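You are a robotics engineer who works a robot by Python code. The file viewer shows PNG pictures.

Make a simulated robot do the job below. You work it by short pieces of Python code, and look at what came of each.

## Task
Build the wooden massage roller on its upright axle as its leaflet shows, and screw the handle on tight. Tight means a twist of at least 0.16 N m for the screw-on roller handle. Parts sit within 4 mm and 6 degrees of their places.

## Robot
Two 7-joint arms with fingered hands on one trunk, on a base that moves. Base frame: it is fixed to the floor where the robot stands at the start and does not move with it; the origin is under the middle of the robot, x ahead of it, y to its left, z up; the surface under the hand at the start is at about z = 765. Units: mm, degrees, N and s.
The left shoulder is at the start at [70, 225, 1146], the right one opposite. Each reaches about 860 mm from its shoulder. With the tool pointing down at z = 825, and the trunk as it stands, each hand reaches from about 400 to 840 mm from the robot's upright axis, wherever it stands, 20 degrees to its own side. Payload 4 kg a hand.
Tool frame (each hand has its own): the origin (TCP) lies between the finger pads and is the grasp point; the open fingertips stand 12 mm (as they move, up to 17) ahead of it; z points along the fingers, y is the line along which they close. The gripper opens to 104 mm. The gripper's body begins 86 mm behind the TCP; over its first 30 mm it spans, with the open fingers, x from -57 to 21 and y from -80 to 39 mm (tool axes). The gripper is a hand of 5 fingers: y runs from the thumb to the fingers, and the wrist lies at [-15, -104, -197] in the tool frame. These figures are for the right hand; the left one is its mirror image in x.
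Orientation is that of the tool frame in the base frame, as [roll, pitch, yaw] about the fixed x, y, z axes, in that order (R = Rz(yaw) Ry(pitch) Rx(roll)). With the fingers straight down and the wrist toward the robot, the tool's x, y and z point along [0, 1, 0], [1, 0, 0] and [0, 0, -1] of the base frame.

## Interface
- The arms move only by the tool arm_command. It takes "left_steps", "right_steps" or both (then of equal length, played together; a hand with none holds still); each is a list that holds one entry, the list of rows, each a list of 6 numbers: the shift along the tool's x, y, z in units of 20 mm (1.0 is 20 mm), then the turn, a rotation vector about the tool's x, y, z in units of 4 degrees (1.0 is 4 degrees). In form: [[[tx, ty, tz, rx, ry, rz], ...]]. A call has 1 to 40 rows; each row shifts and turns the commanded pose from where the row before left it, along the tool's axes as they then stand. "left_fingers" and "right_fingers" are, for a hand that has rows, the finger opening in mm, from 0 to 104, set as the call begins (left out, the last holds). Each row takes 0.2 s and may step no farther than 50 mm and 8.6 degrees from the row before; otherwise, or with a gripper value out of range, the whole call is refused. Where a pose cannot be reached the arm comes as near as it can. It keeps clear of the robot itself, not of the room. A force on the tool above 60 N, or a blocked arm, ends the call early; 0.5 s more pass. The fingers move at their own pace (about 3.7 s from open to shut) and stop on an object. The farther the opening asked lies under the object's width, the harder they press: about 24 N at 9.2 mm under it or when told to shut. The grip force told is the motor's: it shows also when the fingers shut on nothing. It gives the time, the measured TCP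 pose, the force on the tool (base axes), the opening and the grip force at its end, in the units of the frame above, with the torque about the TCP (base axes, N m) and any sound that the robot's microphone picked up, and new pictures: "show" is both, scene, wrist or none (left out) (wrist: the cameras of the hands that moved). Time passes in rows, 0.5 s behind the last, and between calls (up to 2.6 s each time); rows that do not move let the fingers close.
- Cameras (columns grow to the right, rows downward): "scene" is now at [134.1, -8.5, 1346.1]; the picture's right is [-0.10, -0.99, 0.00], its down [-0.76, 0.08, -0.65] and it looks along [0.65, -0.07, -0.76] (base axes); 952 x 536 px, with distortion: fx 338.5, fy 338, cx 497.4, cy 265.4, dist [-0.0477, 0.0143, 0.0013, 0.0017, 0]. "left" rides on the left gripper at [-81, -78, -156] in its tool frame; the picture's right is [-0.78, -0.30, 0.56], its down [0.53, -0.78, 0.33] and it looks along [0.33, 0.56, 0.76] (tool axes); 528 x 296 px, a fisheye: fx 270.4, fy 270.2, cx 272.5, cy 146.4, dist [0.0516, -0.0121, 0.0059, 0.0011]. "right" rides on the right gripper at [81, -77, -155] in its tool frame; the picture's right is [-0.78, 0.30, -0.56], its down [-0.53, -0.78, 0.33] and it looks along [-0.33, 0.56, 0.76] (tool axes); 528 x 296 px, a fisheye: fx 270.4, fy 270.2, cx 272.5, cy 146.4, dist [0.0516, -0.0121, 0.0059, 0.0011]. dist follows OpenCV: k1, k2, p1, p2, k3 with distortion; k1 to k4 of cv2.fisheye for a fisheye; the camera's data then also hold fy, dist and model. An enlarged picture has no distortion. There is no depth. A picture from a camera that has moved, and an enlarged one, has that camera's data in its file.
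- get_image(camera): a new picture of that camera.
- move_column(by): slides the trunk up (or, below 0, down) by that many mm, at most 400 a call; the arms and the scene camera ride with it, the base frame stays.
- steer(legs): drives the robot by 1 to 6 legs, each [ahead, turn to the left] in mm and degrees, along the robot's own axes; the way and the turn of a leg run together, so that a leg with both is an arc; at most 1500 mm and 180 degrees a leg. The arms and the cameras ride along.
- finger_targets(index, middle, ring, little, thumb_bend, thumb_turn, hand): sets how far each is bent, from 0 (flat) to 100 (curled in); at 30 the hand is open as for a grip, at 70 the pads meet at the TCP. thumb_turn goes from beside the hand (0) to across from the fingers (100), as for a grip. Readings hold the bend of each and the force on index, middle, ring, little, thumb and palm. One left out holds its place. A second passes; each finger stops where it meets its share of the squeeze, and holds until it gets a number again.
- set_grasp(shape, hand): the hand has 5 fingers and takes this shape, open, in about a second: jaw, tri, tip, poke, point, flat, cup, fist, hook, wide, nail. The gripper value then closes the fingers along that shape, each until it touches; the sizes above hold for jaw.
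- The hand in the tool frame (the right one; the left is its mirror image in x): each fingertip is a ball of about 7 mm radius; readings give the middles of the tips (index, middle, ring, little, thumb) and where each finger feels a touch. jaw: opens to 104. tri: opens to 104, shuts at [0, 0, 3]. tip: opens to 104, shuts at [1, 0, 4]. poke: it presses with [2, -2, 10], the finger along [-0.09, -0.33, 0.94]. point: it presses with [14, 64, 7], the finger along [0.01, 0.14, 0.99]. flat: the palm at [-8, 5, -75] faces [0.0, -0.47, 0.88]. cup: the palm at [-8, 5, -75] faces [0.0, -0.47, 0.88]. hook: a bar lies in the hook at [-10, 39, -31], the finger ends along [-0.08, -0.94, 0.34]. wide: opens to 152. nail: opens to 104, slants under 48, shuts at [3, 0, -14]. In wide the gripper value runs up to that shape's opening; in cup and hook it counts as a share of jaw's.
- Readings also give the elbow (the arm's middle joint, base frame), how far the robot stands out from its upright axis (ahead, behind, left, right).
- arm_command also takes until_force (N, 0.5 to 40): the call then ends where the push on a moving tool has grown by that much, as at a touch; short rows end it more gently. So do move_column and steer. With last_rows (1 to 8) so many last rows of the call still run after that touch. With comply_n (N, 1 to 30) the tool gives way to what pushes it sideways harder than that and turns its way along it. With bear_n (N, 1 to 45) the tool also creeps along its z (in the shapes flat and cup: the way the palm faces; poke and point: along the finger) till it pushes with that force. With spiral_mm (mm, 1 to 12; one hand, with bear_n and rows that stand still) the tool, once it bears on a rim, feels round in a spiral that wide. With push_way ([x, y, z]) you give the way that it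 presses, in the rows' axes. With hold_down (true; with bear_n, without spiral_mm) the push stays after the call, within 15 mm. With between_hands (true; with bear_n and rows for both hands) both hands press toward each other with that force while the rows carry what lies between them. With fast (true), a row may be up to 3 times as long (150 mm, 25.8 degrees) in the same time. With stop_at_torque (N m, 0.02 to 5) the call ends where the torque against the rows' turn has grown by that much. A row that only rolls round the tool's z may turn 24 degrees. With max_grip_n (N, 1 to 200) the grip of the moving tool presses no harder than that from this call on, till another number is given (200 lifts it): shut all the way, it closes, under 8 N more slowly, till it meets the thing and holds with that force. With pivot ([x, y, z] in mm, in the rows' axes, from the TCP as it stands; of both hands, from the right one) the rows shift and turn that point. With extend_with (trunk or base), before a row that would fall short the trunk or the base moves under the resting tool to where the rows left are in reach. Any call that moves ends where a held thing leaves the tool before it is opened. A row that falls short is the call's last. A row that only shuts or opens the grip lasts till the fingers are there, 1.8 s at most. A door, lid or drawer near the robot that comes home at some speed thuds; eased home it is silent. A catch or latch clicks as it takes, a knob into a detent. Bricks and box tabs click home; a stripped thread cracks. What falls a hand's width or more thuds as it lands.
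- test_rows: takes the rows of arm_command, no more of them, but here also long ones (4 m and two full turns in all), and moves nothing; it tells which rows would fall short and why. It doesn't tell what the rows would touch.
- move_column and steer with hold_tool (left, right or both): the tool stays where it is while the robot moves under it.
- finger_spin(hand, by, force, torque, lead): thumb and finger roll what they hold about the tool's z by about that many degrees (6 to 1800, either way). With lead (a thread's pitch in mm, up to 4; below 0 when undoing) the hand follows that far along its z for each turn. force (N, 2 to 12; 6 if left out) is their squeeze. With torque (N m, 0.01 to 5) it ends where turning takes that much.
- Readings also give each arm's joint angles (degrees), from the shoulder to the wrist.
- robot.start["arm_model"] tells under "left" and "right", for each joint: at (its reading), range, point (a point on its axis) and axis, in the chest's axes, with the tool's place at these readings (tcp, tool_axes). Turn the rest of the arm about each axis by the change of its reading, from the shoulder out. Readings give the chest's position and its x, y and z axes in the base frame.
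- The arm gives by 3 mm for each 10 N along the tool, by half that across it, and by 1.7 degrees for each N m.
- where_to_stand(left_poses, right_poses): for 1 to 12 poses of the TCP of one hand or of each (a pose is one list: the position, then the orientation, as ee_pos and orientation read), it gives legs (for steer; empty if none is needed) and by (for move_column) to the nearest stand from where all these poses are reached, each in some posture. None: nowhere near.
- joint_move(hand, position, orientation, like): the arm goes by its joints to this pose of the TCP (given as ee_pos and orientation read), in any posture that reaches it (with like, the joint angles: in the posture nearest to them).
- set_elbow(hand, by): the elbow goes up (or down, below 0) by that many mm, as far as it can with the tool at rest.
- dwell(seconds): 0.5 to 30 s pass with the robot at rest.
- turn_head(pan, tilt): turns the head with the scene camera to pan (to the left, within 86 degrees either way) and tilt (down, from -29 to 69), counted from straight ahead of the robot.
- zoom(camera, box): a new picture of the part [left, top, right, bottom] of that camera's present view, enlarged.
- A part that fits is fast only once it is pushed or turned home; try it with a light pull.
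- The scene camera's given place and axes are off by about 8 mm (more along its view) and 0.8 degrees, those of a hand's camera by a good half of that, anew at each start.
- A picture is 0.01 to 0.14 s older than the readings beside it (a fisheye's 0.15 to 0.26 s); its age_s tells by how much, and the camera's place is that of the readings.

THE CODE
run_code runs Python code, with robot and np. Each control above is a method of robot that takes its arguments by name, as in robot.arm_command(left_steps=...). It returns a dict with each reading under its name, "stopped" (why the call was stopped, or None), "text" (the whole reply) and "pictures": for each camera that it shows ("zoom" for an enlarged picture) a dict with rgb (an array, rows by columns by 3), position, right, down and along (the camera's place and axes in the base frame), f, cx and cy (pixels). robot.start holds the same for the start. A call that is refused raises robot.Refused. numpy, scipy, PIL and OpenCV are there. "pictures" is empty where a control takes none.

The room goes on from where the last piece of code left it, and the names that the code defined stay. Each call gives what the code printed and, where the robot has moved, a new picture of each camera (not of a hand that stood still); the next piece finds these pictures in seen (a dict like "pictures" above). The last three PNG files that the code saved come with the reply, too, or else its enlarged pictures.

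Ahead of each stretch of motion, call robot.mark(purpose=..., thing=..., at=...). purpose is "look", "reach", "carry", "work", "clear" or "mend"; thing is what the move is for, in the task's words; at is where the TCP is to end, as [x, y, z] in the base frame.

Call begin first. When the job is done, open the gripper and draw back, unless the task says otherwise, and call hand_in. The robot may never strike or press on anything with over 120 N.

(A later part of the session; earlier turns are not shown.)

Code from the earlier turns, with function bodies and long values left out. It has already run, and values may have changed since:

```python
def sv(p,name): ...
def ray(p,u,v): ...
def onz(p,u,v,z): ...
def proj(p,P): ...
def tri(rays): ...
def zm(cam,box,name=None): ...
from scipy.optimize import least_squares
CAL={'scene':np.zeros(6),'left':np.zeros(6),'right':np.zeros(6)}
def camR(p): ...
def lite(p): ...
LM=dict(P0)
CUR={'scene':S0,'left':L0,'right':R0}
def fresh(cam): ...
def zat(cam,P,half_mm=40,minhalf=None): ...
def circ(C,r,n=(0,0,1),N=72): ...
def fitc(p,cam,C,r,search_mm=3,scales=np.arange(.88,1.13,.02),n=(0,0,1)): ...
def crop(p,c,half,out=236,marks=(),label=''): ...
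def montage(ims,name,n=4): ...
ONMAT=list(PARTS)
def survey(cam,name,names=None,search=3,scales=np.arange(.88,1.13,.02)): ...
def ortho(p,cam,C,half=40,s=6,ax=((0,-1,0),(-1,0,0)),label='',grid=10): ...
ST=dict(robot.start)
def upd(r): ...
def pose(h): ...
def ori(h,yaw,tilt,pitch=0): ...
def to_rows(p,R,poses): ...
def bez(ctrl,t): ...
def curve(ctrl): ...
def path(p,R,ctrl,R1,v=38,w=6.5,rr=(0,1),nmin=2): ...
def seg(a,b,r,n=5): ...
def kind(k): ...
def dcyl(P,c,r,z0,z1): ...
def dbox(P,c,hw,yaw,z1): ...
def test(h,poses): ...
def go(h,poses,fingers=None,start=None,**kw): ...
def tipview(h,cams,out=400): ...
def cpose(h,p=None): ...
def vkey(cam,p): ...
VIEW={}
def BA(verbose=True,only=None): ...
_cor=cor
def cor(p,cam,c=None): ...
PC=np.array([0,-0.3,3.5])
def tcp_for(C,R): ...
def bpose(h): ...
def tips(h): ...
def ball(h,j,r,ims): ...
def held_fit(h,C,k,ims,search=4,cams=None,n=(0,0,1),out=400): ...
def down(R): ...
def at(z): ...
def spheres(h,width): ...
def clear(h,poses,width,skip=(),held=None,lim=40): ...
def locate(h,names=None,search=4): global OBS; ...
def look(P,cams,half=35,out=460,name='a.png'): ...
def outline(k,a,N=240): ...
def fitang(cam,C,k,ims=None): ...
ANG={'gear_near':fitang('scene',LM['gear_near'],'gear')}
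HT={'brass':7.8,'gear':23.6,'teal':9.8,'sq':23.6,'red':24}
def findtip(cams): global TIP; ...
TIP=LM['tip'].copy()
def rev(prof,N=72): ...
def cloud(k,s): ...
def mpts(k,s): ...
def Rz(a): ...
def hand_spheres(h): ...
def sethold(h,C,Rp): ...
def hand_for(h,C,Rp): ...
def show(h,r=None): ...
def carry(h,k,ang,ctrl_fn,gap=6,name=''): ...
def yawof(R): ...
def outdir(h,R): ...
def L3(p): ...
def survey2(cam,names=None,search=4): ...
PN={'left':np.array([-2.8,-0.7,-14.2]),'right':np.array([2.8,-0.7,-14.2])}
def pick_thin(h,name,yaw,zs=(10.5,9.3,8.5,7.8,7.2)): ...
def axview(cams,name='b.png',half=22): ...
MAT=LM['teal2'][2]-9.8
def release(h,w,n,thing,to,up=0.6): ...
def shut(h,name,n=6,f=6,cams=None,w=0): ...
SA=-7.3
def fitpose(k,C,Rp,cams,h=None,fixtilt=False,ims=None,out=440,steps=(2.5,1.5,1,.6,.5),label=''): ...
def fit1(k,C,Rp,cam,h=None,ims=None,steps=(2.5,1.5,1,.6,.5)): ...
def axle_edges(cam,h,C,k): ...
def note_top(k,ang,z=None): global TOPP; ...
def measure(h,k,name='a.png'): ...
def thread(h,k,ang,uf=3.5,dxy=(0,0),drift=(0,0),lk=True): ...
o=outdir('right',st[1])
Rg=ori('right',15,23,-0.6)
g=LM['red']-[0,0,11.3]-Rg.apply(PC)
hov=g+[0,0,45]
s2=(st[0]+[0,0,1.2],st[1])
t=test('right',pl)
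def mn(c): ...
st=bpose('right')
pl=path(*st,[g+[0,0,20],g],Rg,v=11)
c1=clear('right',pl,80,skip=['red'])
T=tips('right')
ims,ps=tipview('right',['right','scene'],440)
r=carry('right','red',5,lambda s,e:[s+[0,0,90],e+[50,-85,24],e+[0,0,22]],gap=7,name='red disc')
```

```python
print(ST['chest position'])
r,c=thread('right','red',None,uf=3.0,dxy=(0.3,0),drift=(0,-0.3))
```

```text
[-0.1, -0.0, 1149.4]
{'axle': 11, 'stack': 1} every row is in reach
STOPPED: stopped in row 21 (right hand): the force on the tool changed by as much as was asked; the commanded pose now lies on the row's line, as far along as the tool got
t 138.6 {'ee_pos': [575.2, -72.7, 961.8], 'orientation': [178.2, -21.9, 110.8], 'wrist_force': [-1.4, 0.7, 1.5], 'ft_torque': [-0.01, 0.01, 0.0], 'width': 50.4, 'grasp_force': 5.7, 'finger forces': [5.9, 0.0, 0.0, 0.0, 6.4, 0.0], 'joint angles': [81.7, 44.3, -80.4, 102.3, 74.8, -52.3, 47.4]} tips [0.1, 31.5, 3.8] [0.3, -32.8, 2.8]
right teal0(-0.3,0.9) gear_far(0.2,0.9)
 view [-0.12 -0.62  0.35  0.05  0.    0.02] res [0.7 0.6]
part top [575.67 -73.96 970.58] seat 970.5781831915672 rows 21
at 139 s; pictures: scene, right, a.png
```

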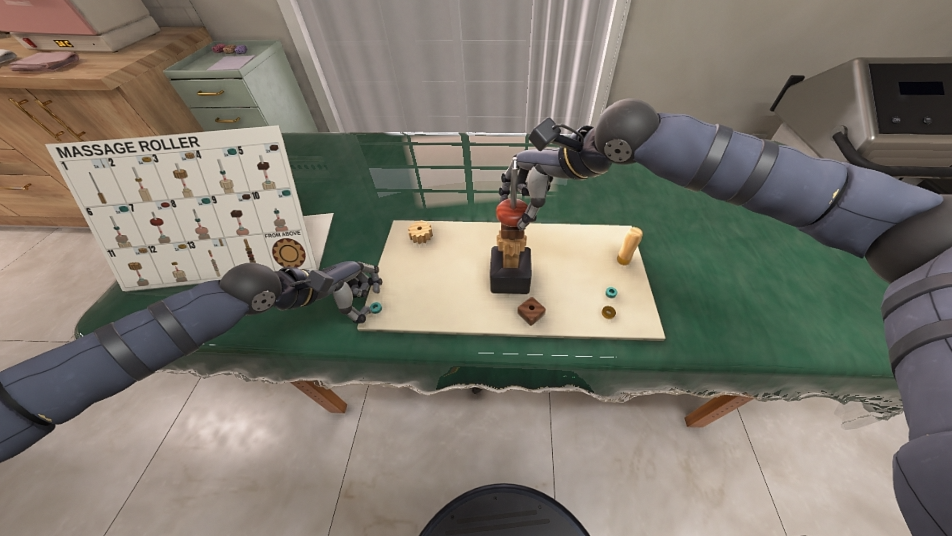

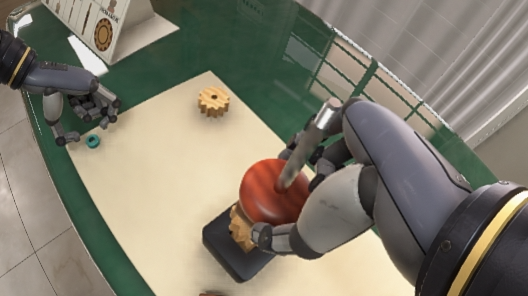

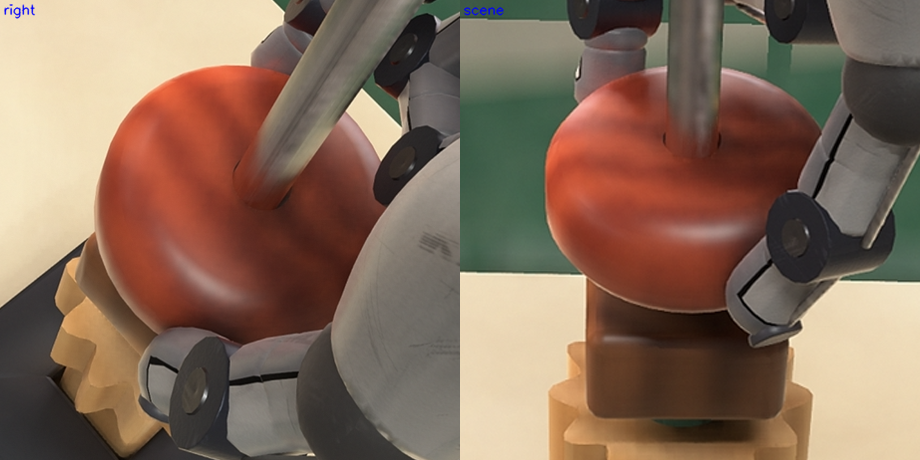

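```python
STACKTOP=970.6; locate('scene'); locate('left')
def boxpts(hw,z0,z1):
    t=np.linspace(-hw,hw,14); e=[[a,s*hw,z] for a in t for s in(-1,1) for z in(z0,z1)]+[[s*hw,a,z] for a in t for s in(-1,1) for z in(z0,z1)]
    return Rz(SA).apply(e)+[574.3,-73.1,0]
ims=[]
for cam in('scene','left'):
    P=np.array([560,-73,805.]); pp=zat(cam,P,75); q=cor(pp,cam); c=proj(q,P)[0]; hw=np.linalg.norm(proj(q,circ(P,75,P-q['position'],12))-c,axis=1).mean()
    ims.append(crop(pp,c,hw,500,marks=[proj(q,boxpts(40,777.3,830))]))
montage(ims,'a.png')
ANG['sq_near']=34.7
for yaw in(34.7,-55.3):
    Rg=ori('right',yaw,23,-0.6); g=LM['sq_near']-[0,0,9]-Rg.apply(PC); print(yaw,clear('right',[(g+[0,0,60],Rg),(g+[0,0,30],Rg),(g,Rg)],52),test('right',[(g,Rg)]))
ims=[]
pp=zat('scene',bpose('right')[0]+[0,0,40],70); q=cor(pp,'scene'); a,b=hand_spheres('right')
ims.append(crop(pp,(476,268),268,500,marks=[np.vstack([proj(q,circ(x,y,x-q['position'],20)) for x,y in zip(a[:11],b[:11])])]))
pp=zat('right',bpose('right')[0]+[20,0,40],55); q=cor(pp,'right')
ims.append(crop(pp,(264,264),264,500,marks=[np.vstack([proj(q,circ(x,y,x-q['position'],20)) for x,y in zip(a[:11],b[:11])])])); montage(ims,'b.png')
```

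```text
view [-0.02  0.02 -0.03 -0.   -0.01 -0.01] res [0.1 0.  0.1 0.1 0. ]
left teal0(-0.4,0.2) gear_far(-0.7,-0.3)
 view [ 0.36 -0.13  0.58 -0.02  0.03  0.01] res [0.2 0.4]
34.7 {'axle': 34, 'stand': -3, 'grip': 22, 'stack': 10, 'sq_near': -3} every row is in reach
-55.3 {'stand': 26, 'sq_near': -3} every row is in reach
at 139 s; pictures: scene, a.png, b.png
```

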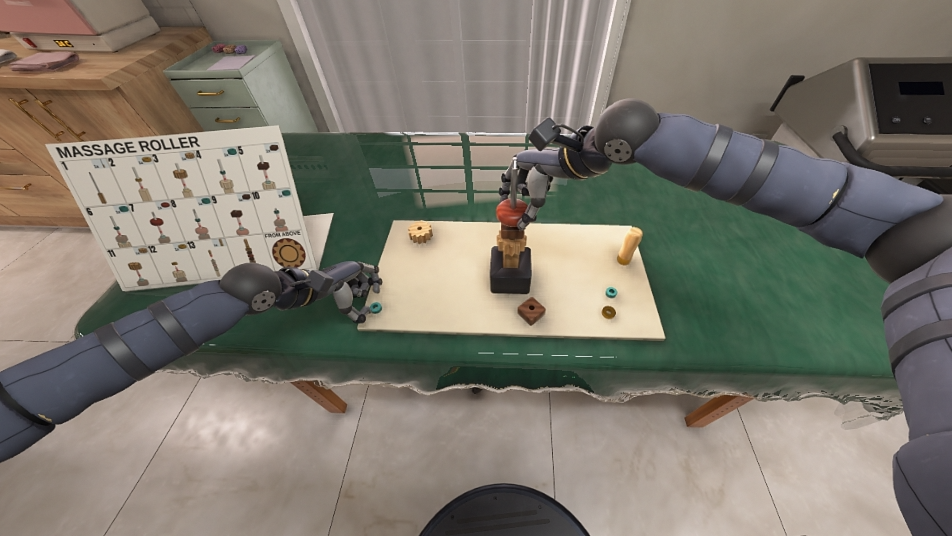

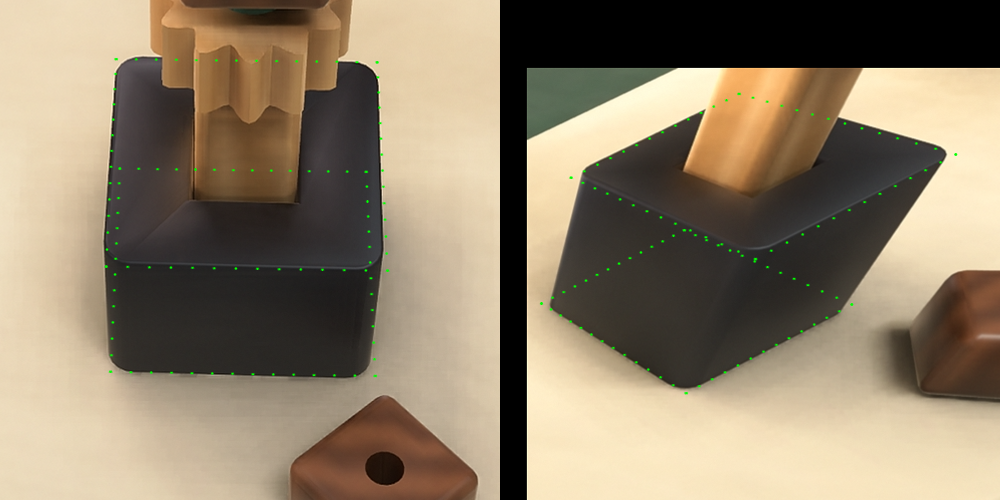

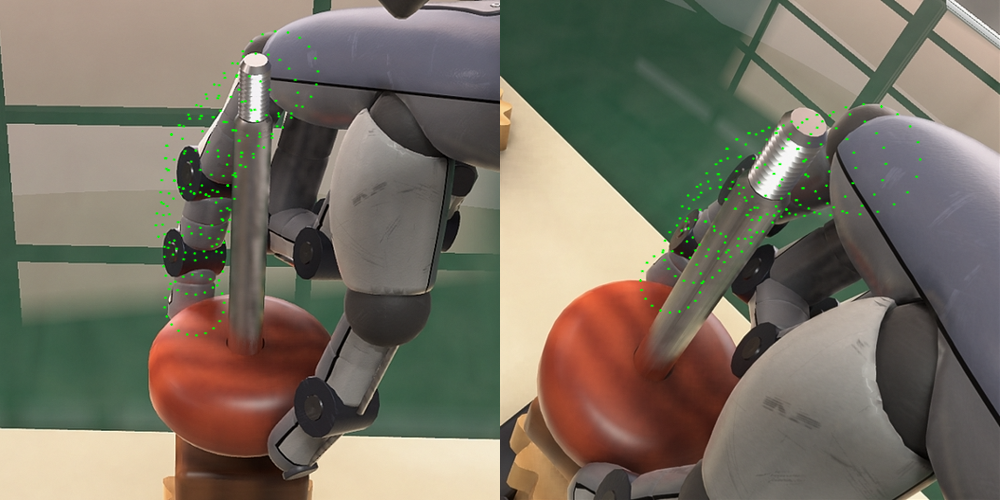

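```python
st=bpose('right'); o=outdir('right',st[1]); wait=np.array([530,-165,915.])
pl=path(*st,[st[0]+o*65+[0,0,3],wait],ori('right',-12,23,-0.6),v=28,rr=(.3,1))
c1=clear('right',pl[1:],70); t=test('right',pl); print(len(pl),c1,t); assert t.startswith('every')
st=release('right',70,2,'red disc',wait,up=0.3)
r=go('right',pl,start=st); show('right',r)
locate('scene'); findtip(['scene']); STACKTOP=note_top('red',0,970.6)[2]; locate('left')
Rg=ori('left',-15,23,0); robot.mark(purpose='reach',thing='teal spacer',at=L3(np.r_[LM['teal0'][:2],MAT+8.5]-Rg.apply(PN['left'])))
pick_thin('left','teal0',-15)
fresh('scene'); ims,ps=tipview('left',['left','scene'],440); montage(ims,'b.png')
```

```text
10 {'axle': 27, 'stack': 7} every row is in reach
t 140.4 {'ee_pos': [575.7, -72.7, 962.0], 'orientation': [178.2, -21.9, 110.8], 'wrist_force': [-0.5, -0.4, 0.3], 'ft_torque': [-0.03, 0.06, 0.02], 'width': 71.4, 'grasp_force': 0.1, 'finger forces': [0.1, 0.1, 0.0, 0.1, 0.0, 0.0], 'joint angles': [81.7, 44.3, -80.4, 102.2, 74.8, -52.3, 47.4]} tips [-0.1, 42.2, 3.7] [-0.4, -43.1, 2.8]
t 142.8 {'ee_pos': [529.5, -164.0, 914.8], 'orientation': [179.1, -23.0, 78.2], 'wrist_force': [-0.9, 0.3, 1.1], 'ft_torque': [0.03, -0.04, -0.03], 'width': 71.4, 'grasp_force': 0.0, 'finger forces': [0.0, 0.1, 0.0, 0.0, 0.0, 0.0], 'joint angles': [73.1, 59.3, -81.3, 123.1, 44.3, -62.4, 92.0]} tips [-0.1, 42.2, 3.7] [-0.4, -43.1, 2.8]
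 view [ 0.01  0.01  0.   -0.   -0.   -0.01] res [0.1 0.1 0.1 0.1]
 tip scene [ 0.04 -0.28] 7.4
 tip [[ 574.46  -73.36 1063.66]]
 top red [574.4  -73.32 971.08] good 0.71
left teal0(-0.6,0.3) gear_far(-0.8,-0.3)
 view [ 0.48 -0.15  0.57 -0.01  0.04  0.01] res [0.2 0.4]
{'teal0': 4}
t 145.0 {'ee_pos': [526.3, 197.3, 771.1], 'orientation': [179.7, 22.9, 74.8], 'wrist_force': [-0.2, -0.1, 0.3], 'ft_torque': [0.0, 0.01, -0.01], 'width': 33.0, 'grasp_force': 0.2, 'finger forces': [0.0, 0.0, 0.0, 0.1, 0.5, 0.0], 'joint angles': [49.8, 59.5, -73.7, 101.8, 66.3, -33.0, 35.1]} tips [-1.8, 23.7, -13.9] [-2.3, -24.0, -15.3]
left teal0(0.9,-0.1) gear_far(0.6,-1.0)
 view [-0.89  0.17  0.79 -0.05 -0.    0.03] res [0.4 0.5]
tips over mat [6.99 8.39] mid-C [0.97 0.8 ]
at 145 s; pictures: scene, right, left, b.png
```

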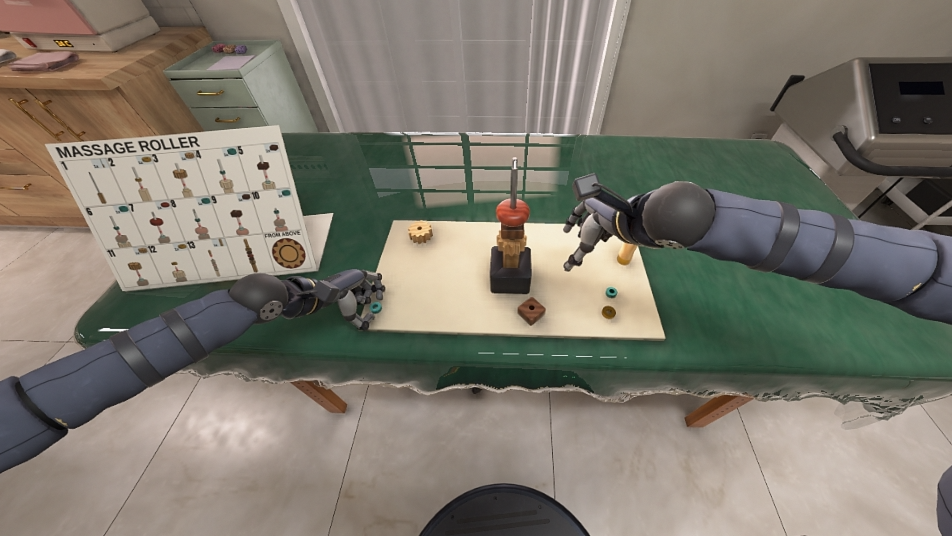

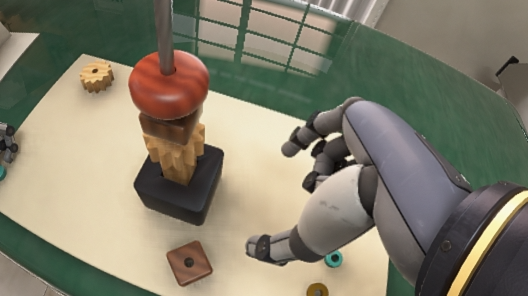

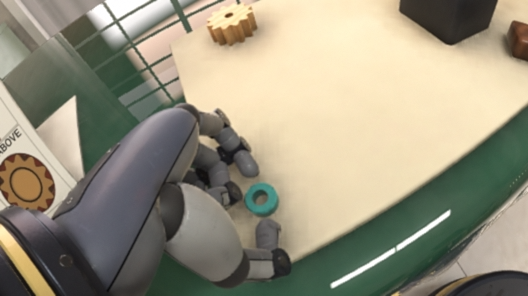

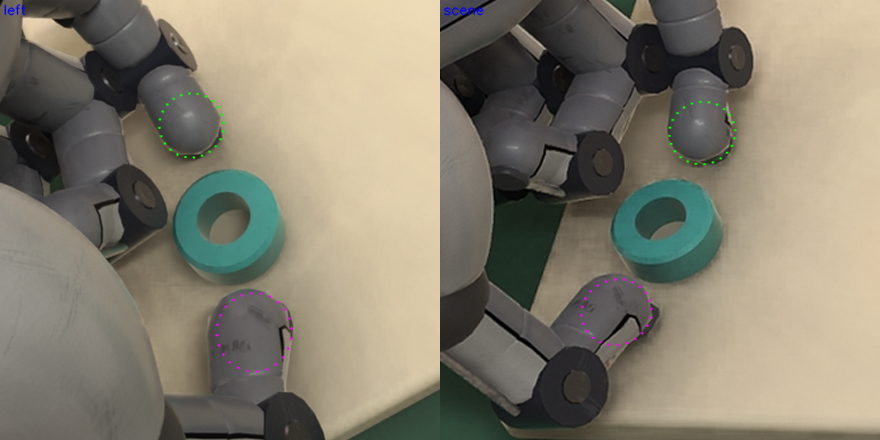

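```python
shut('left','teal0',n=4)
assert 13<ST['left_width']<20 and min(ST['left_finger forces'][0],ST['left_finger forces'][4])>3
r=carry('left','teal',-10,lambda s,e:[s+[0,-3,70],e+[-15,100,24],e+[0,0,22]],gap=7,name='teal spacer')
Ch,Rh=measure('left','teal',name='b.png')
```

```text
t 147.0 {'ee_pos': [526.4, 197.3, 771.1], 'orientation': [179.7, 22.9, 74.8], 'wrist_force': [0.4, 0.7, -0.2], 'ft_torque': [0.0, -0.01, 0.01], 'width': 16.6, 'grasp_force': 6.4, 'finger forces': [6.4, 0.0, 0.1, 0.1, 6.5, 0.1], 'joint angles': [49.8, 59.5, -73.7, 101.8, 66.3, -33.0, 35.2]} tips [-2.8, 14.3, -12.5] [-3.0, -17.5, -15.2]
left gear_far(0.7,-1.2)
 view [-0.5   0.73  0.23 -0.05 -0.03 -0.02] res [0.3]
 view [ 0.01 -0.02 -0.    0.   -0.   -0.01] res [0.1 0.  0.1]
teal  C [526.01 198.28 788.16] lean(x,y) [ 0.77 -0.34] +- [0.73 0.63] ang 0.0 offs [ 0.07  0.52  0.03 -0.08] scale% [1.38 1.28]
 hold [ -4.88   0.18 -16.62]
tips [[539.75 194.95 783.59]
 [509.24 203.99 786.08]] moved [-0.04 -1.02  1.01]
16 {'axle': 7} every row is in reach
t 150.9 {'ee_pos': [574.7, -73.0, 1062.7], 'orientation': [179.2, 23.0, 64.5], 'wrist_force': [0.8, -0.3, 0.0], 'ft_torque': [-0.03, 0.03, -0.03], 'width': 16.3, 'grasp_force': 5.7, 'finger forces': [6.5, 0.0, 0.0, 0.0, 6.6, 0.0], 'joint angles': [86.5, 19.3, -68.7, 88.4, 74.4, -68.1, 50.5]} tips [-2.8, 14.3, -12.5] [-3.0, -17.5, -15.2]
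 view [-0.01 -0.01  0.    0.   -0.   -0.01] res [0.  0.  0.1]
left sq_near(-2.9,0.2) Xteal3 gear_far(-2.6,-2.3) Xbrass_near
 view [ 0.83  0.29 -0.43 -0.05  0.06 -0.53] res [0.4 0.3]
teal  C [ 575.59  -73.54 1079.37] lean(x,y) [0.51 0.33] +- [0.62 0.55] ang -9.7 offs [-0.59  0.4   0.11  0.  ] scale% [1.67 1.78]
 hold [ -4.72  -0.17 -16.39]
  stack top good 0.35
  axle edge 1 -0.70 mm score 4.8 n 47
  v [ 2.09  0.3  -0.34 -0.06  0.03 -0.25] res [-0.1 -0.1 -0.2  0.1  0.4 -1.1  0.5  0.2  1.4 -0.6 -0.2  0.4 -0.1] good 0.69 0.68
 top-TIP [ 0.15 -0.13 16.3 ] bottom-TIP [ 0.07 -0.16  6.5 ] hand-ee [-0.62 -2.56  0.34]
at 151 s; pictures: scene, left, a.png, b.png
```

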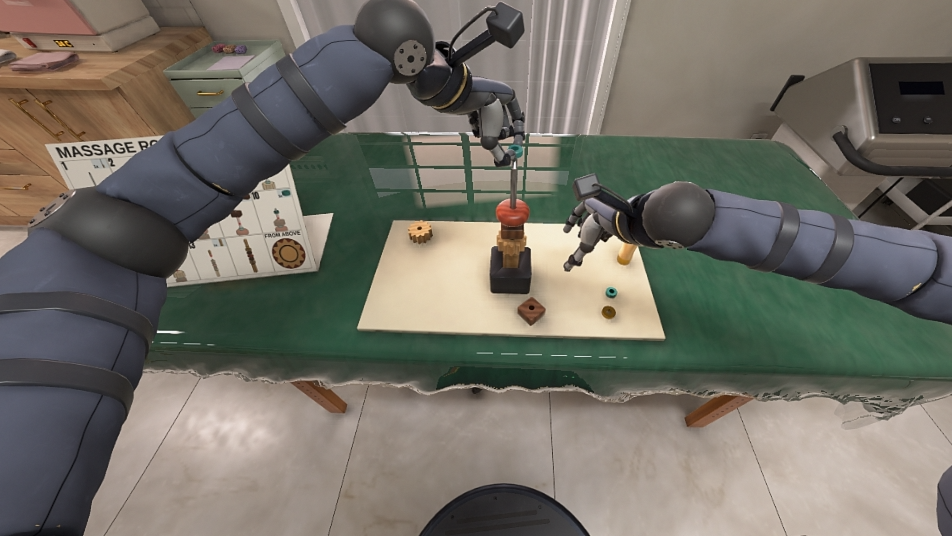

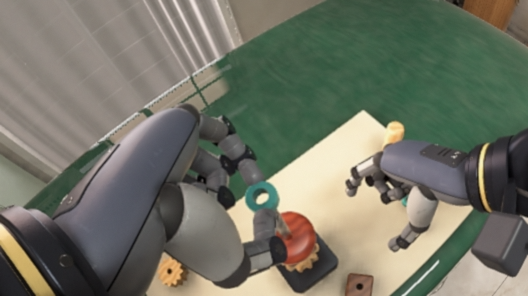

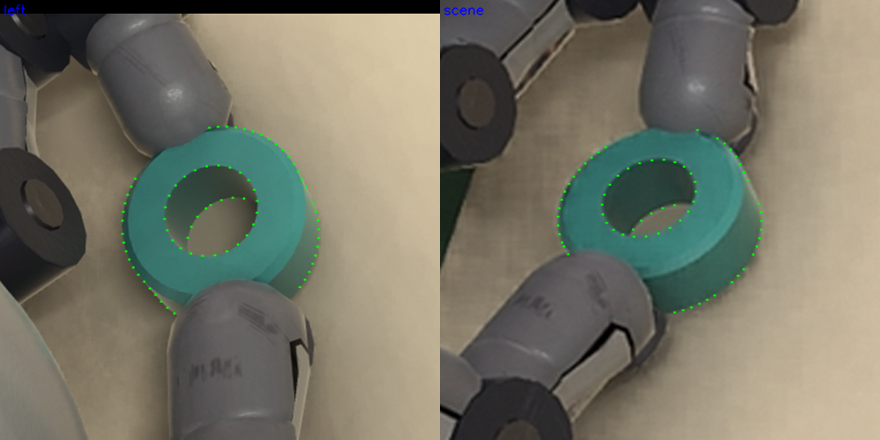

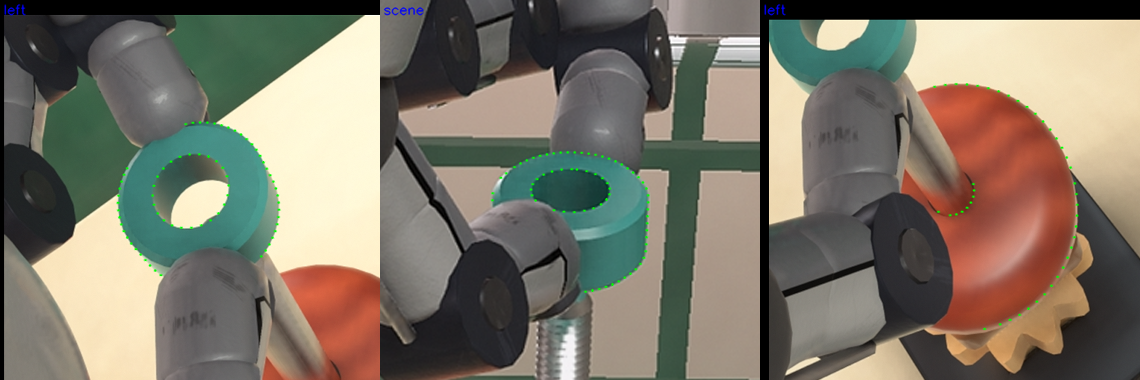

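```python
r,c=thread('left','teal',None,uf=3.0,dxy=(0.3,0))
```

```text
{'axle': 1, 'stack': -5} every row is in reach
STOPPED: stopped in row 20 (left hand): the force on the tool changed by as much as was asked; the commanded pose now lies on the row's line, as far along as the tool got
t 157.1 {'ee_pos': [574.7, -73.3, 964.9], 'orientation': [178.7, 22.9, 64.3], 'wrist_force': [-0.6, 0.6, 0.9], 'ft_torque': [0.0, 0.04, -0.01], 'width': 16.3, 'grasp_force': 6.2, 'finger forces': [6.5, 0.1, 0.0, 0.0, 7.4, 0.0], 'joint angles': [77.0, 21.4, -73.7, 91.2, 65.9, -59.3, 51.4]} tips [-2.8, 14.3, -12.5] [-3.0, -17.5, -15.2]
left sq_near(1.5,0.4) teal3(1.7,-0.2) Xgear_far Xbrass_near
 view [-0.88  0.11  0.83  0.   -0.07  0.05] res [0.5 0.5]
part top [574.63 -73.09 981.98] seat 980.985368769545 rows 20
at 157 s; pictures: scene, left, a.png
```

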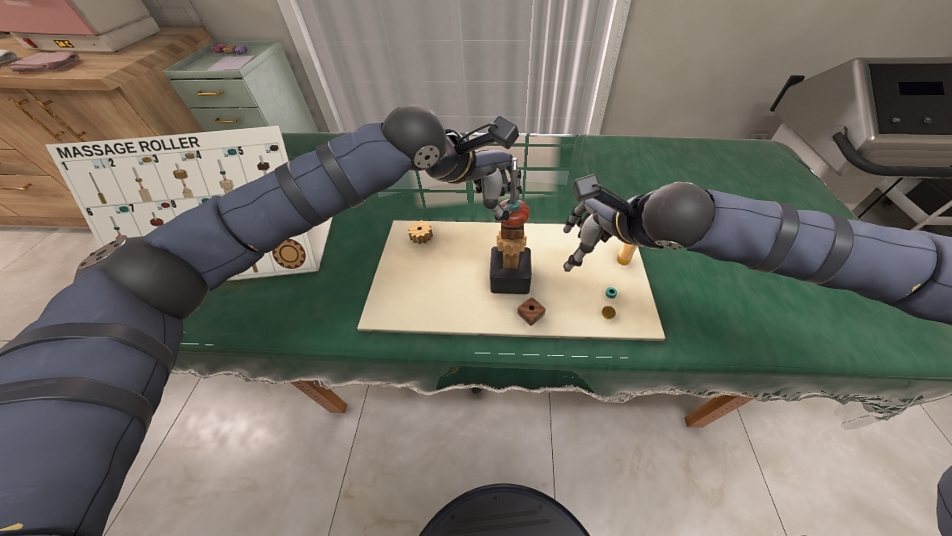

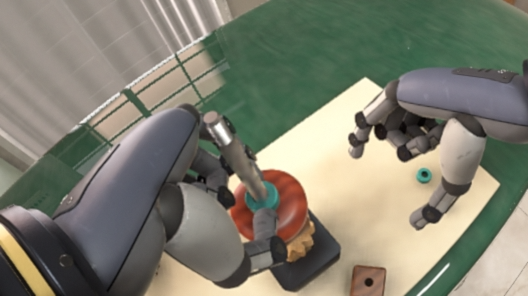

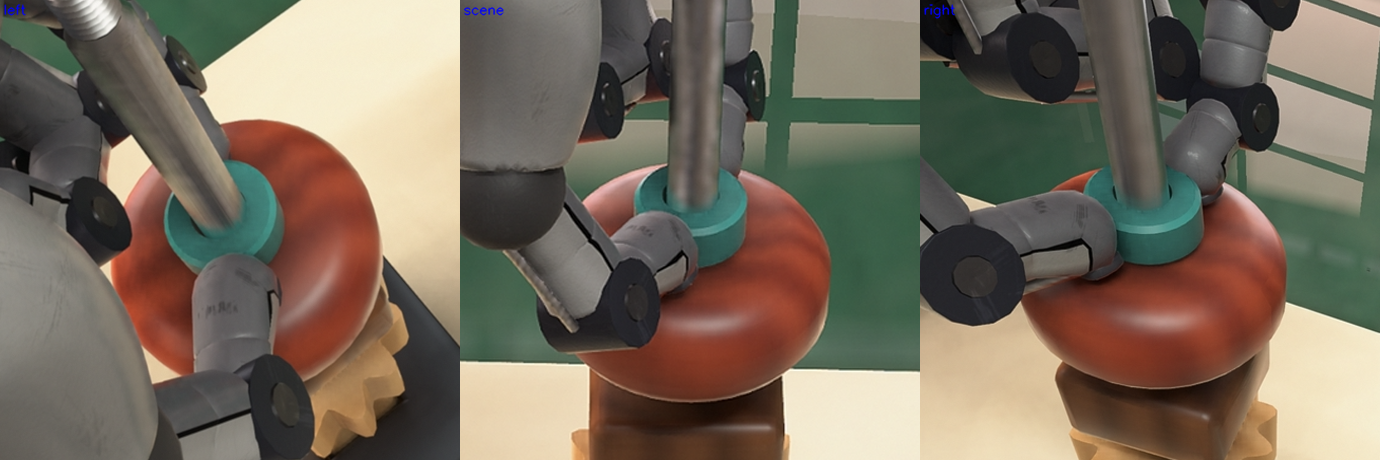

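```python
st=bpose('left'); o=outdir('left',st[1]); ANG['gear_far']=-7.8
Rg=ori('left',7.2,23,-0.6); g=LM['gear_far']-[0,0,9]-Rg.apply(PC); hov=g+[0,0,45]
s2=(st[0]+[0,0,1.2],st[1]); pl=path(*s2,[s2[0]+o*18+[0,0,14],np.r_[hov[:2]+[-25,-30],s2[0][2]-10],hov],Rg,v=32,rr=(.2,.9))
c1=clear('left',pl[3:],90); t=test('left',pl); print(len(pl),clear('left',pl[1:4],50),c1,t); assert mn(c1)>10 and t.startswith('every')
st=release('left',33,2,'teal spacer',st[0]+o*40+[0,0,10],up=1.2)
robot.mark(purpose='reach',thing='ribbed wooden wheel',at=L3(g))
r=go('left',pl,96,start=st); show('left',r)
r=upd(robot.set_grasp(shape='tip',hand='left'))
locate('scene'); findtip(['scene']); STACKTOP=note_top('teal',0,981)[2]; locate('right')
st=bpose('right'); Rg=ori('right',ANG['sq_near']-90,23,-0.6); g=LM['sq_near']-[0,0,9]-Rg.apply(PC); hov=g+[0,0,28]
pl=path(*st,[hov+[0,-12,55],hov],Rg,v=26,rr=(0,.8)); c1=clear('right',pl,62); t=test('right',pl); print(len(pl),c1,t); assert mn(c1)>10 and t.startswith('every')
robot.mark(purpose='reach',thing='dark square block',at=L3(g))
r=go('right',pl,52,start=st); show('right',r)
locate('right'); T=tips('right'); print(T,T.mean(0)-LM['sq_near'])
ims,ps=tipview('right',['right'],440); montage(ims,'b.png')
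```

```text
13 {'axle': 27, 'stack': 11} {} every row is in reach
t 157.9 {'ee_pos': [575.4, -72.5, 966.3], 'orientation': [178.6, 23.0, 64.3], 'wrist_force': [-0.5, 0.2, 0.8], 'ft_torque': [-0.01, -0.01, 0.02], 'width': 25.6, 'grasp_force': 0.2, 'finger forces': [0.1, 0.1, 0.0, 0.1, 0.0, 0.0], 'joint angles': [77.1, 21.4, -73.7, 91.3, 66.0, -59.3, 51.4]} tips [-3.2, 19.7, -13.2] [-2.3, -21.8, -14.2]
t 161.1 {'ee_pos': [721.0, 124.7, 839.5], 'orientation': [179.2, 22.8, 96.8], 'wrist_force': [0.0, 0.0, 0.5], 'ft_torque': [-0.02, 0.0, 0.01], 'width': 91.7, 'grasp_force': 0.0, 'finger forces': [0.0, 0.0, 0.0, 0.0, 0.0, 0.1], 'joint angles': [67.5, 29.6, -74.0, 69.0, 54.0, -46.4, 58.7]} tips [0.4, 55.3, 2.3] [-0.2, -56.4, 3.5]
 view [-0.01  0.02 -0.04 -0.   -0.01 -0.01] res [0.1 0.  0.2]
 tip scene [-0.07 -0.09] 7.3
 tip [[ 574.62  -73.32 1063.66]]
 top teal [574.47 -73.56 980.78] good 0.74
right sq_near(-0.3,-0.6) teal3(-0.5,-0.8) gear_far(-1.3,-0.9)
 view [ 0.09  0.43  0.17 -0.07  0.08  0.04] res [0.5 0.2 0.8]
11 {'stand': 27, 'sq_near': 13} every row is in reach
t 170.9 {'ee_pos': [480.5, -102.0, 823.2], 'orientation': [179.4, -23.2, 35.0], 'wrist_force': [-0.2, 0.3, 0.4], 'ft_torque': [0.03, -0.01, 0.02], 'width': 51.5, 'grasp_force': 0.0, 'finger forces': [0.0, 0.1, 0.0, 0.0, 0.0, 0.0], 'joint angles': [59.5, 30.9, -87.6, 121.2, 20.4, -109.6, 144.2]} tips [0.4, 32.6, 4.8] [-0.2, -33.9, 3.1]
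right Xsq_near Xteal3 Xbrass_near
[[ 500.67 -128.87  820.23]
 [ 461.79  -74.89  821.05]] [-1.08 -0.88 19.36]
at 174 s; pictures: scene, right, left, b.png
```

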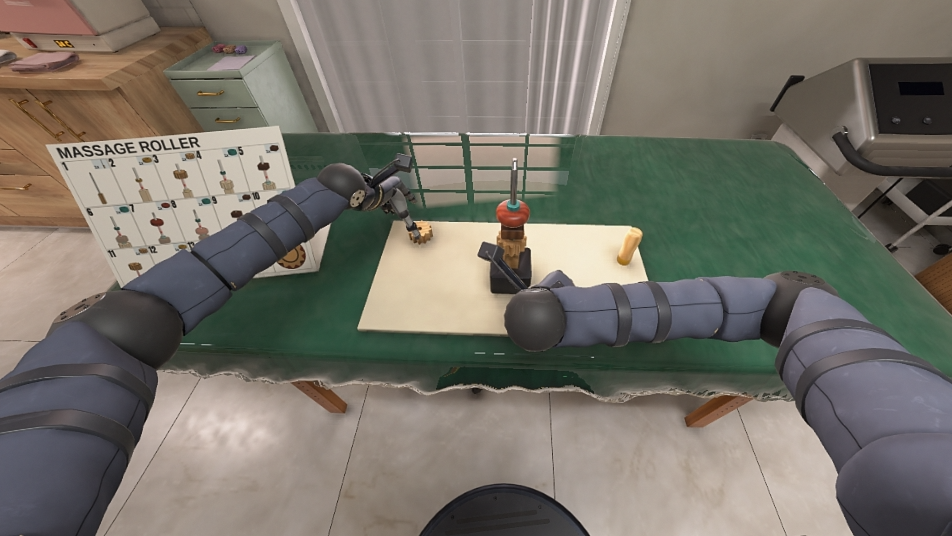

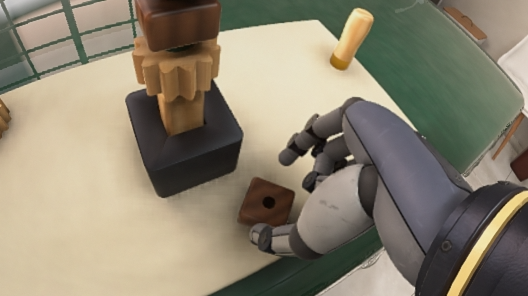

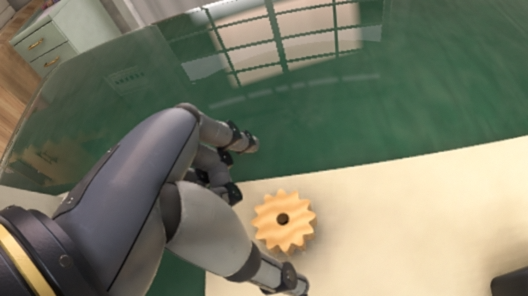

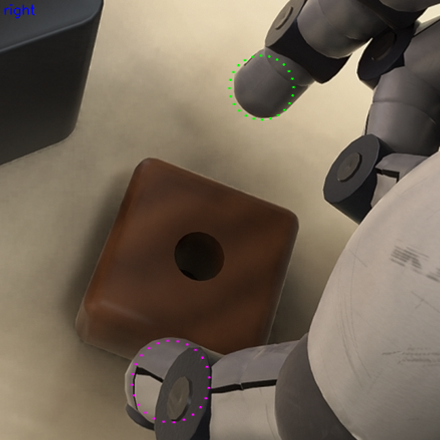

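```python
def loc_part(h,name,ims=None):
    fresh(h); k=kind(name); pp,uv,d,good=fit1(k,LM[name],Rz(ANG.get(name,0)),h,h,ims)
    D=camR(pp).T@ray(pp,*uv)[1]
    def res(v):
        q=_cor(CUR[h],h,CAL[h]+v); x=camR(q).T@(LM[name]-q['position']); n=np.linalg.norm(x)
        return np.r_[(x/n-D)/np.radians(.04),(n-d)/1.0,v/np.array([1,1,1,.1,.1,.1])]
    v=least_squares(res,np.zeros(6)).x; VIEW[vkey(h,CUR[h])]=v; print(' loc',v,'good %.2f'%good)
ims=[];loc_part('right','sq_near',ims); st=bpose('right'); print(st[0],hov)
pl=path(*st,[g+[0,0,14],g],Rg,v=9); t=test('right',pl); print(len(pl),t); assert t.startswith('every')
r=go('right',pl,start=st); show('right',r); print(ST['right_elbow'],ST['chest position'])
loc_part('right','sq_near',ims); T=tips('right'); print(T,T.mean(0)-LM['sq_near']); montage(ims,'b.png')
```

```text
loc [-0.74 -0.9  -0.51  0.03 -0.03  0.01] good 0.65
[ 481.29 -102.86  824.97] [ 481.34 -102.    823.5 ]
6 every row is in reach
t 178.6 {'ee_pos': [480.0, -100.7, 794.8], 'orientation': [179.2, -22.8, 35.2], 'wrist_force': [-0.1, -0.6, 0.6], 'ft_torque': [0.0, -0.01, -0.03], 'width': 51.5, 'grasp_force': 0.1, 'finger forces': [0.1, 0.0, 0.0, 0.0, 0.0, 0.0], 'joint angles': [56.7, 30.2, -89.6, 117.9, 16.9, -107.0, 144.8]} tips [0.4, 32.6, 4.8] [-0.2, -33.9, 3.1]
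[317.7, -375.2, 984.7] [-0.3, 0.7, 1146.5]
 loc [-0.46  0.38 -0.45 -0.02 -0.02  0.  ] good 0.53
[[ 501.68 -127.27  789.97]
 [ 462.78  -73.3   790.38]] [ -0.08   0.72 -11.09]
at 180 s; pictures: scene, right, b.png
```

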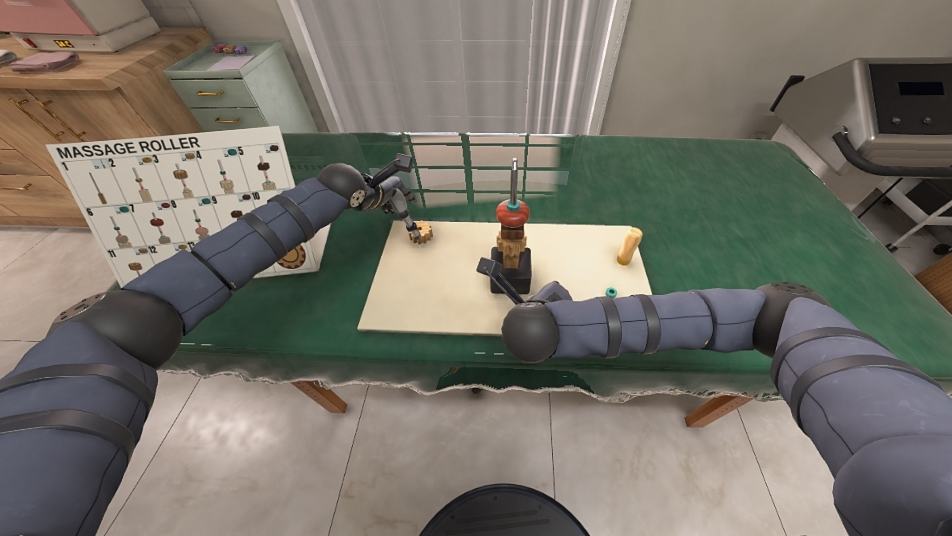

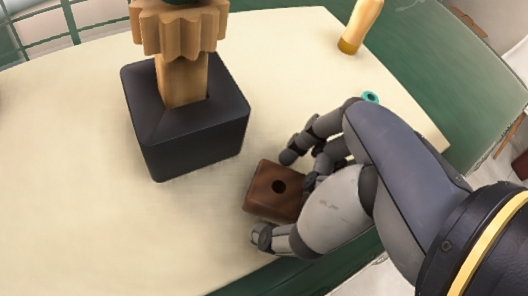

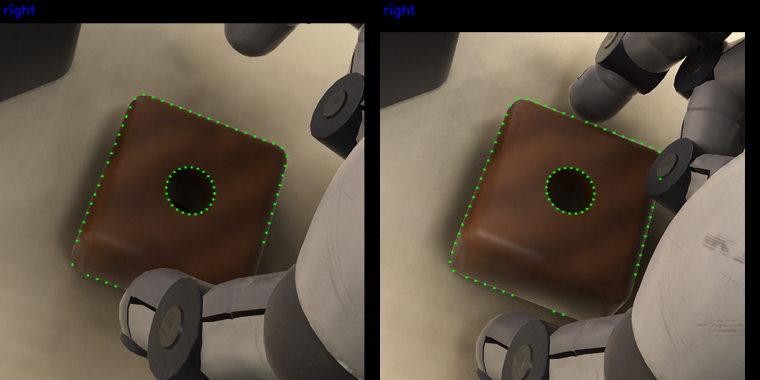

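```python
h='right'
r=upd(robot.arm_command(right_steps=[[[0]*6]*3],right_fingers=31,max_grip_n=8)); show(h,r)
assert 34<ST['right_width']<40 and min(ST['right_finger forces'][0],ST['right_finger forces'][4])>3.5
ONMAT.remove('sq_near'); fresh(h); ims=[]
pp,uv,d,good=fit1('sq',LM['sq_near'],Rz(ANG['sq_near']-90),h,h,ims); o_,d_=ray(cor(pp,h),*uv); sethold(h,o_+d_*d,Rz(ANG['sq_near']-90)); montage(ims,'a.png')
st=bpose(h); end,Rg=hand_for(h,TIP+[0,0,HT['sq']+7],Rz(SA))
pl=path(*st,[st[0]+[-3,-8,50],np.array([505,-175,930.]),end+[-25,-85,24],end+[0,0,22],end],Rg,v=36,rr=(.08,.6))
c1=clear(h,pl[1:-4],38,held='sq'); t=test(h,pl); print(len(pl),c1,clear(h,pl[-5:],38,held='sq'),t); assert mn(c1)>12 and t.startswith('every')
robot.mark(purpose='carry',thing='dark square block',at=L3(hand_for(h,np.r_[TIP[:2],STACKTOP+24],Rz(SA))[0]))
r=go(h,pl,start=st); show(h,r)
Ch,Rh=measure(h,'sq',name='b.png')
```

```text
t 183.3 {'ee_pos': [480.1, -100.6, 795.0], 'orientation': [179.2, -22.8, 35.2], 'wrist_force': [0.7, -0.6, 0.4], 'ft_torque': [-0.03, 0.0, -0.02], 'width': 34.5, 'grasp_force': 7.8, 'finger forces': [7.7, 0.0, 0.1, 0.1, 7.7, 0.0], 'joint angles': [56.8, 30.1, -89.6, 117.9, 16.9, -107.0, 144.8]} tips [0.1, 22.1, 4.5] [0.2, -27.9, 2.6]
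 hold [ 4.13 -3.11 -6.53]
17 {'axle': 40, 'stand': 22} {'axle': 7} every row is in reach
t 188.4 {'ee_pos': [577.0, -72.2, 1087.0], 'orientation': [179.3, -22.6, 82.8], 'wrist_force': [0.9, -0.5, -0.3], 'ft_torque': [0.02, -0.03, 0.0], 'width': 34.5, 'grasp_force': 8.0, 'finger forces': [7.7, 0.0, 0.0, 0.0, 7.7, 0.0], 'joint angles': [92.6, 38.8, -72.3, 107.1, 65.4, -78.9, 82.8]} tips [0.1, 22.1, 4.5] [0.2, -27.9, 2.6]
 view [-0.04  0.02 -0.04 -0.   -0.01 -0.  ] res [0.1 0.1 0. ]
right gear_far(-2.2,0.2)
 view [ 0.72 -0.08  0.26  0.01  0.12  0.  ] res [0.5]
sq  C [ 573.84  -71.55 1094.31] lean(x,y) [ 0.36 -0.16] +- [0.49 0.59] ang -7.6 offs [-0.7  -0.16  0.11 -0.01] scale% [ 1.74 -0.46]
 hold [ 5.25 -3.8  -6.45]
  stack top good 0.3
  v [ 1.45  0.98 -0.54 -0.03 -0.03  0.03] res [-1.2 -0.1 -1.9 -1.7 -0.1 -0.1] good 0.69 0.45
 top-TIP [-2.67  2.25 31.84] bottom-TIP [-2.85  2.37  8.24] hand-ee [-1.5  -1.7   0.57]
at 195 s; pictures: scene, right, a.png, b.png
```

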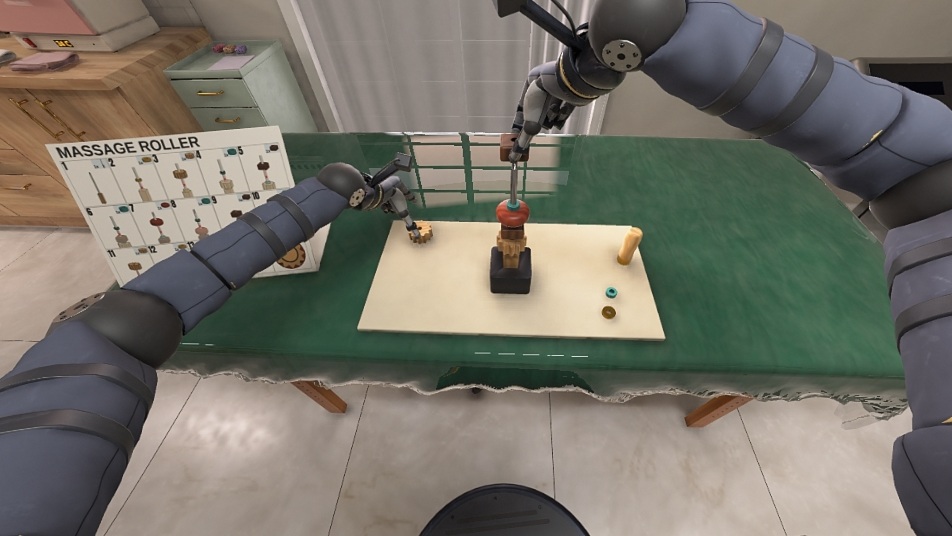

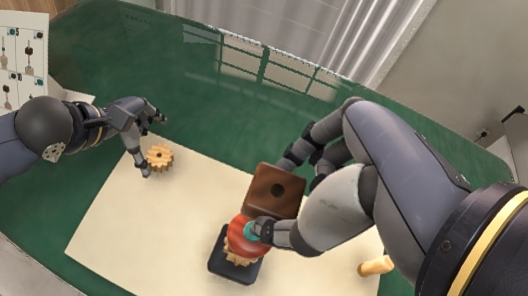

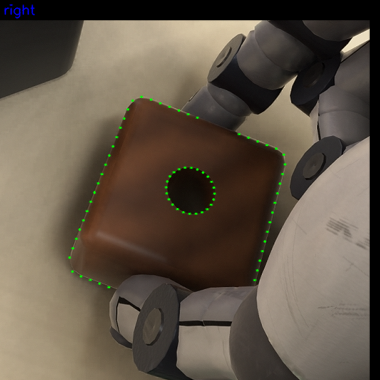

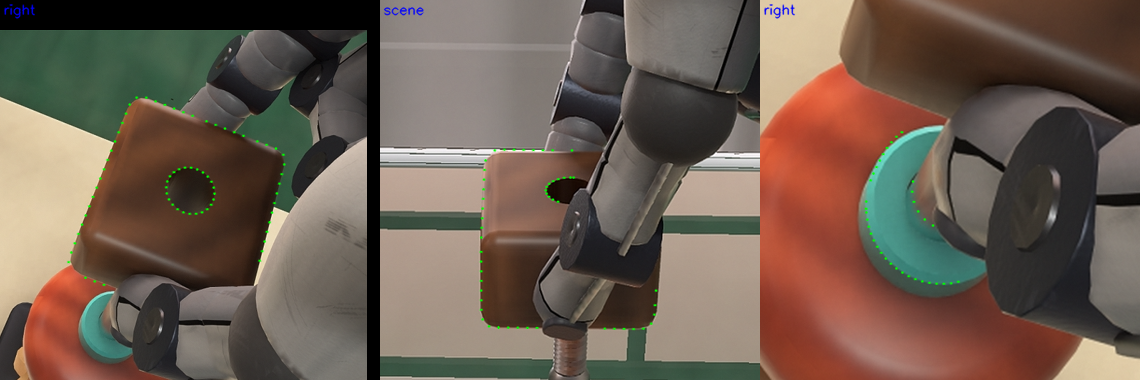

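```python
def zm(cam,box,name=None):
    p=robot.zoom(camera=cam,box=[float(b) for b in box])['pictures']['zoom']
    if np.linalg.norm(np.array(p['position'])-CUR[cam]['position'])<4:
        for k in('position','right','down','along'): p[k]=CUR[cam][k]
    if name: sv(p,name)
    return p
Ch,Rh=measure('right','sq',name='b.png'); print(cpose('right')[0],pose('right')[0],end)
axview(('scene',),name='a.png',half=25)
```

```text
view [-0.03 -0.02 -0.05  0.   -0.01 -0.01] res [0.1 0.1 0. ]
right gear_far(-2.2,0.2)
 view [ 0.73 -0.07  0.26  0.01  0.13  0.  ] res [0.5]
sq  C [ 574.59  -71.89 1094.13] lean(x,y) [ 1.02 -0.32] +- [0.48 0.51] ang -8.3 offs [-0.12 -0.04  0.02  0.  ] scale% [1.8  0.63]
 hold [ 4.2  -2.81 -6.43]
  stack top good 0.3
  v [ 0.6   0.9  -0.58  0.    0.12  0.1 ] res [-0.3 -0.3 -0.4  1.3 -1.2  0.6 -1.3  1.2 -0.5] good 0.67 0.43
 top-TIP [-1.75  1.74 31.45] bottom-TIP [-2.17  1.89  7.85] hand-ee [-1.43 -1.15  0.59]
[ 576.46  -72.29 1087.38] [ 577.   -72.2 1087. ] [ 577.65  -74.99 1086.69]
at 203 s; pictures: b.png, a.png
```

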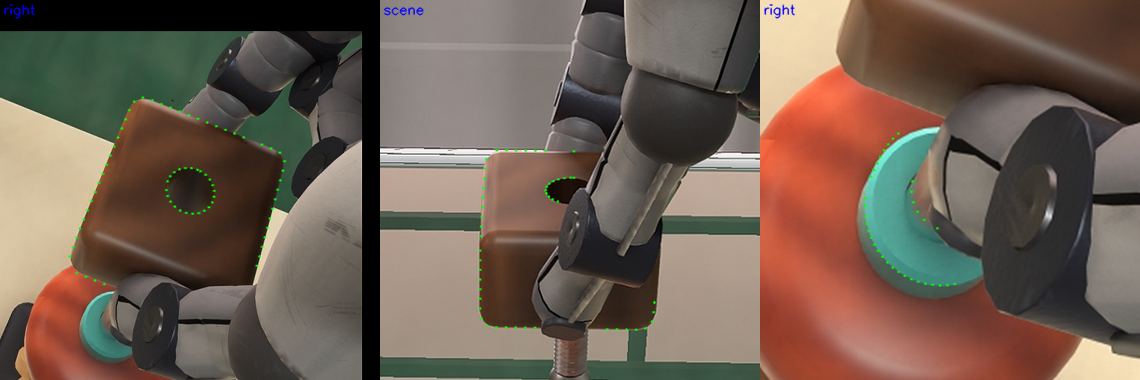

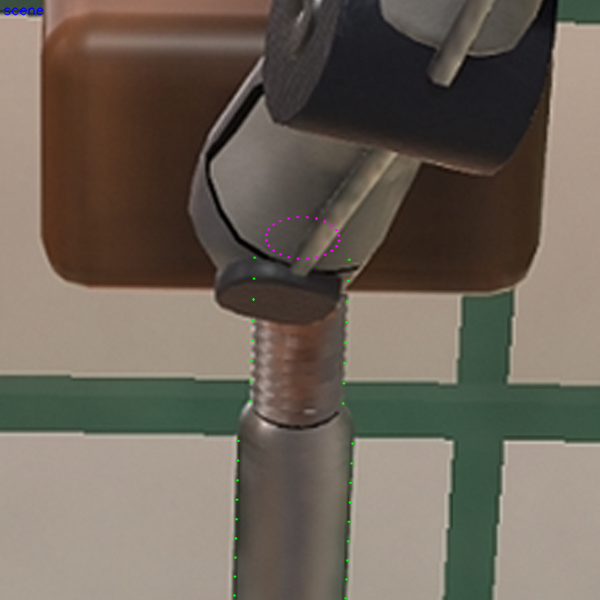

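```python
r,c=thread('right','sq',SA,uf=3.5,dxy=(-1.3,0.2),drift=(0,0))
```

```text
{'axle': 8, 'stack': 1} every row is in reach
STOPPED: stopped in row 19 (right hand): the force on the tool changed by as much as was asked; the commanded pose now lies on the row's line, as far along as the tool got
t 211.4 {'ee_pos': [576.3, -73.7, 998.4], 'orientation': [178.2, -22.8, 84.6], 'wrist_force': [0.0, -0.6, 1.8], 'ft_torque': [-0.01, 0.04, 0.01], 'width': 34.4, 'grasp_force': 8.2, 'finger forces': [7.6, 0.0, 0.0, 0.0, 8.1, 0.1], 'joint angles': [82.7, 41.5, -76.7, 111.0, 54.3, -70.7, 85.2]} tips [0.1, 22.1, 4.5] [0.2, -27.9, 2.6]
right gear_far(-1.6,-1.4)
 view [ 0.68  0.74  0.31 -0.07  0.09 -0.02] res [0.6]
part top [ 574.59  -73.08 1005.55] seat 1004.6426540992591 rows 19
at 214 s; pictures: scene, right, a.png
```

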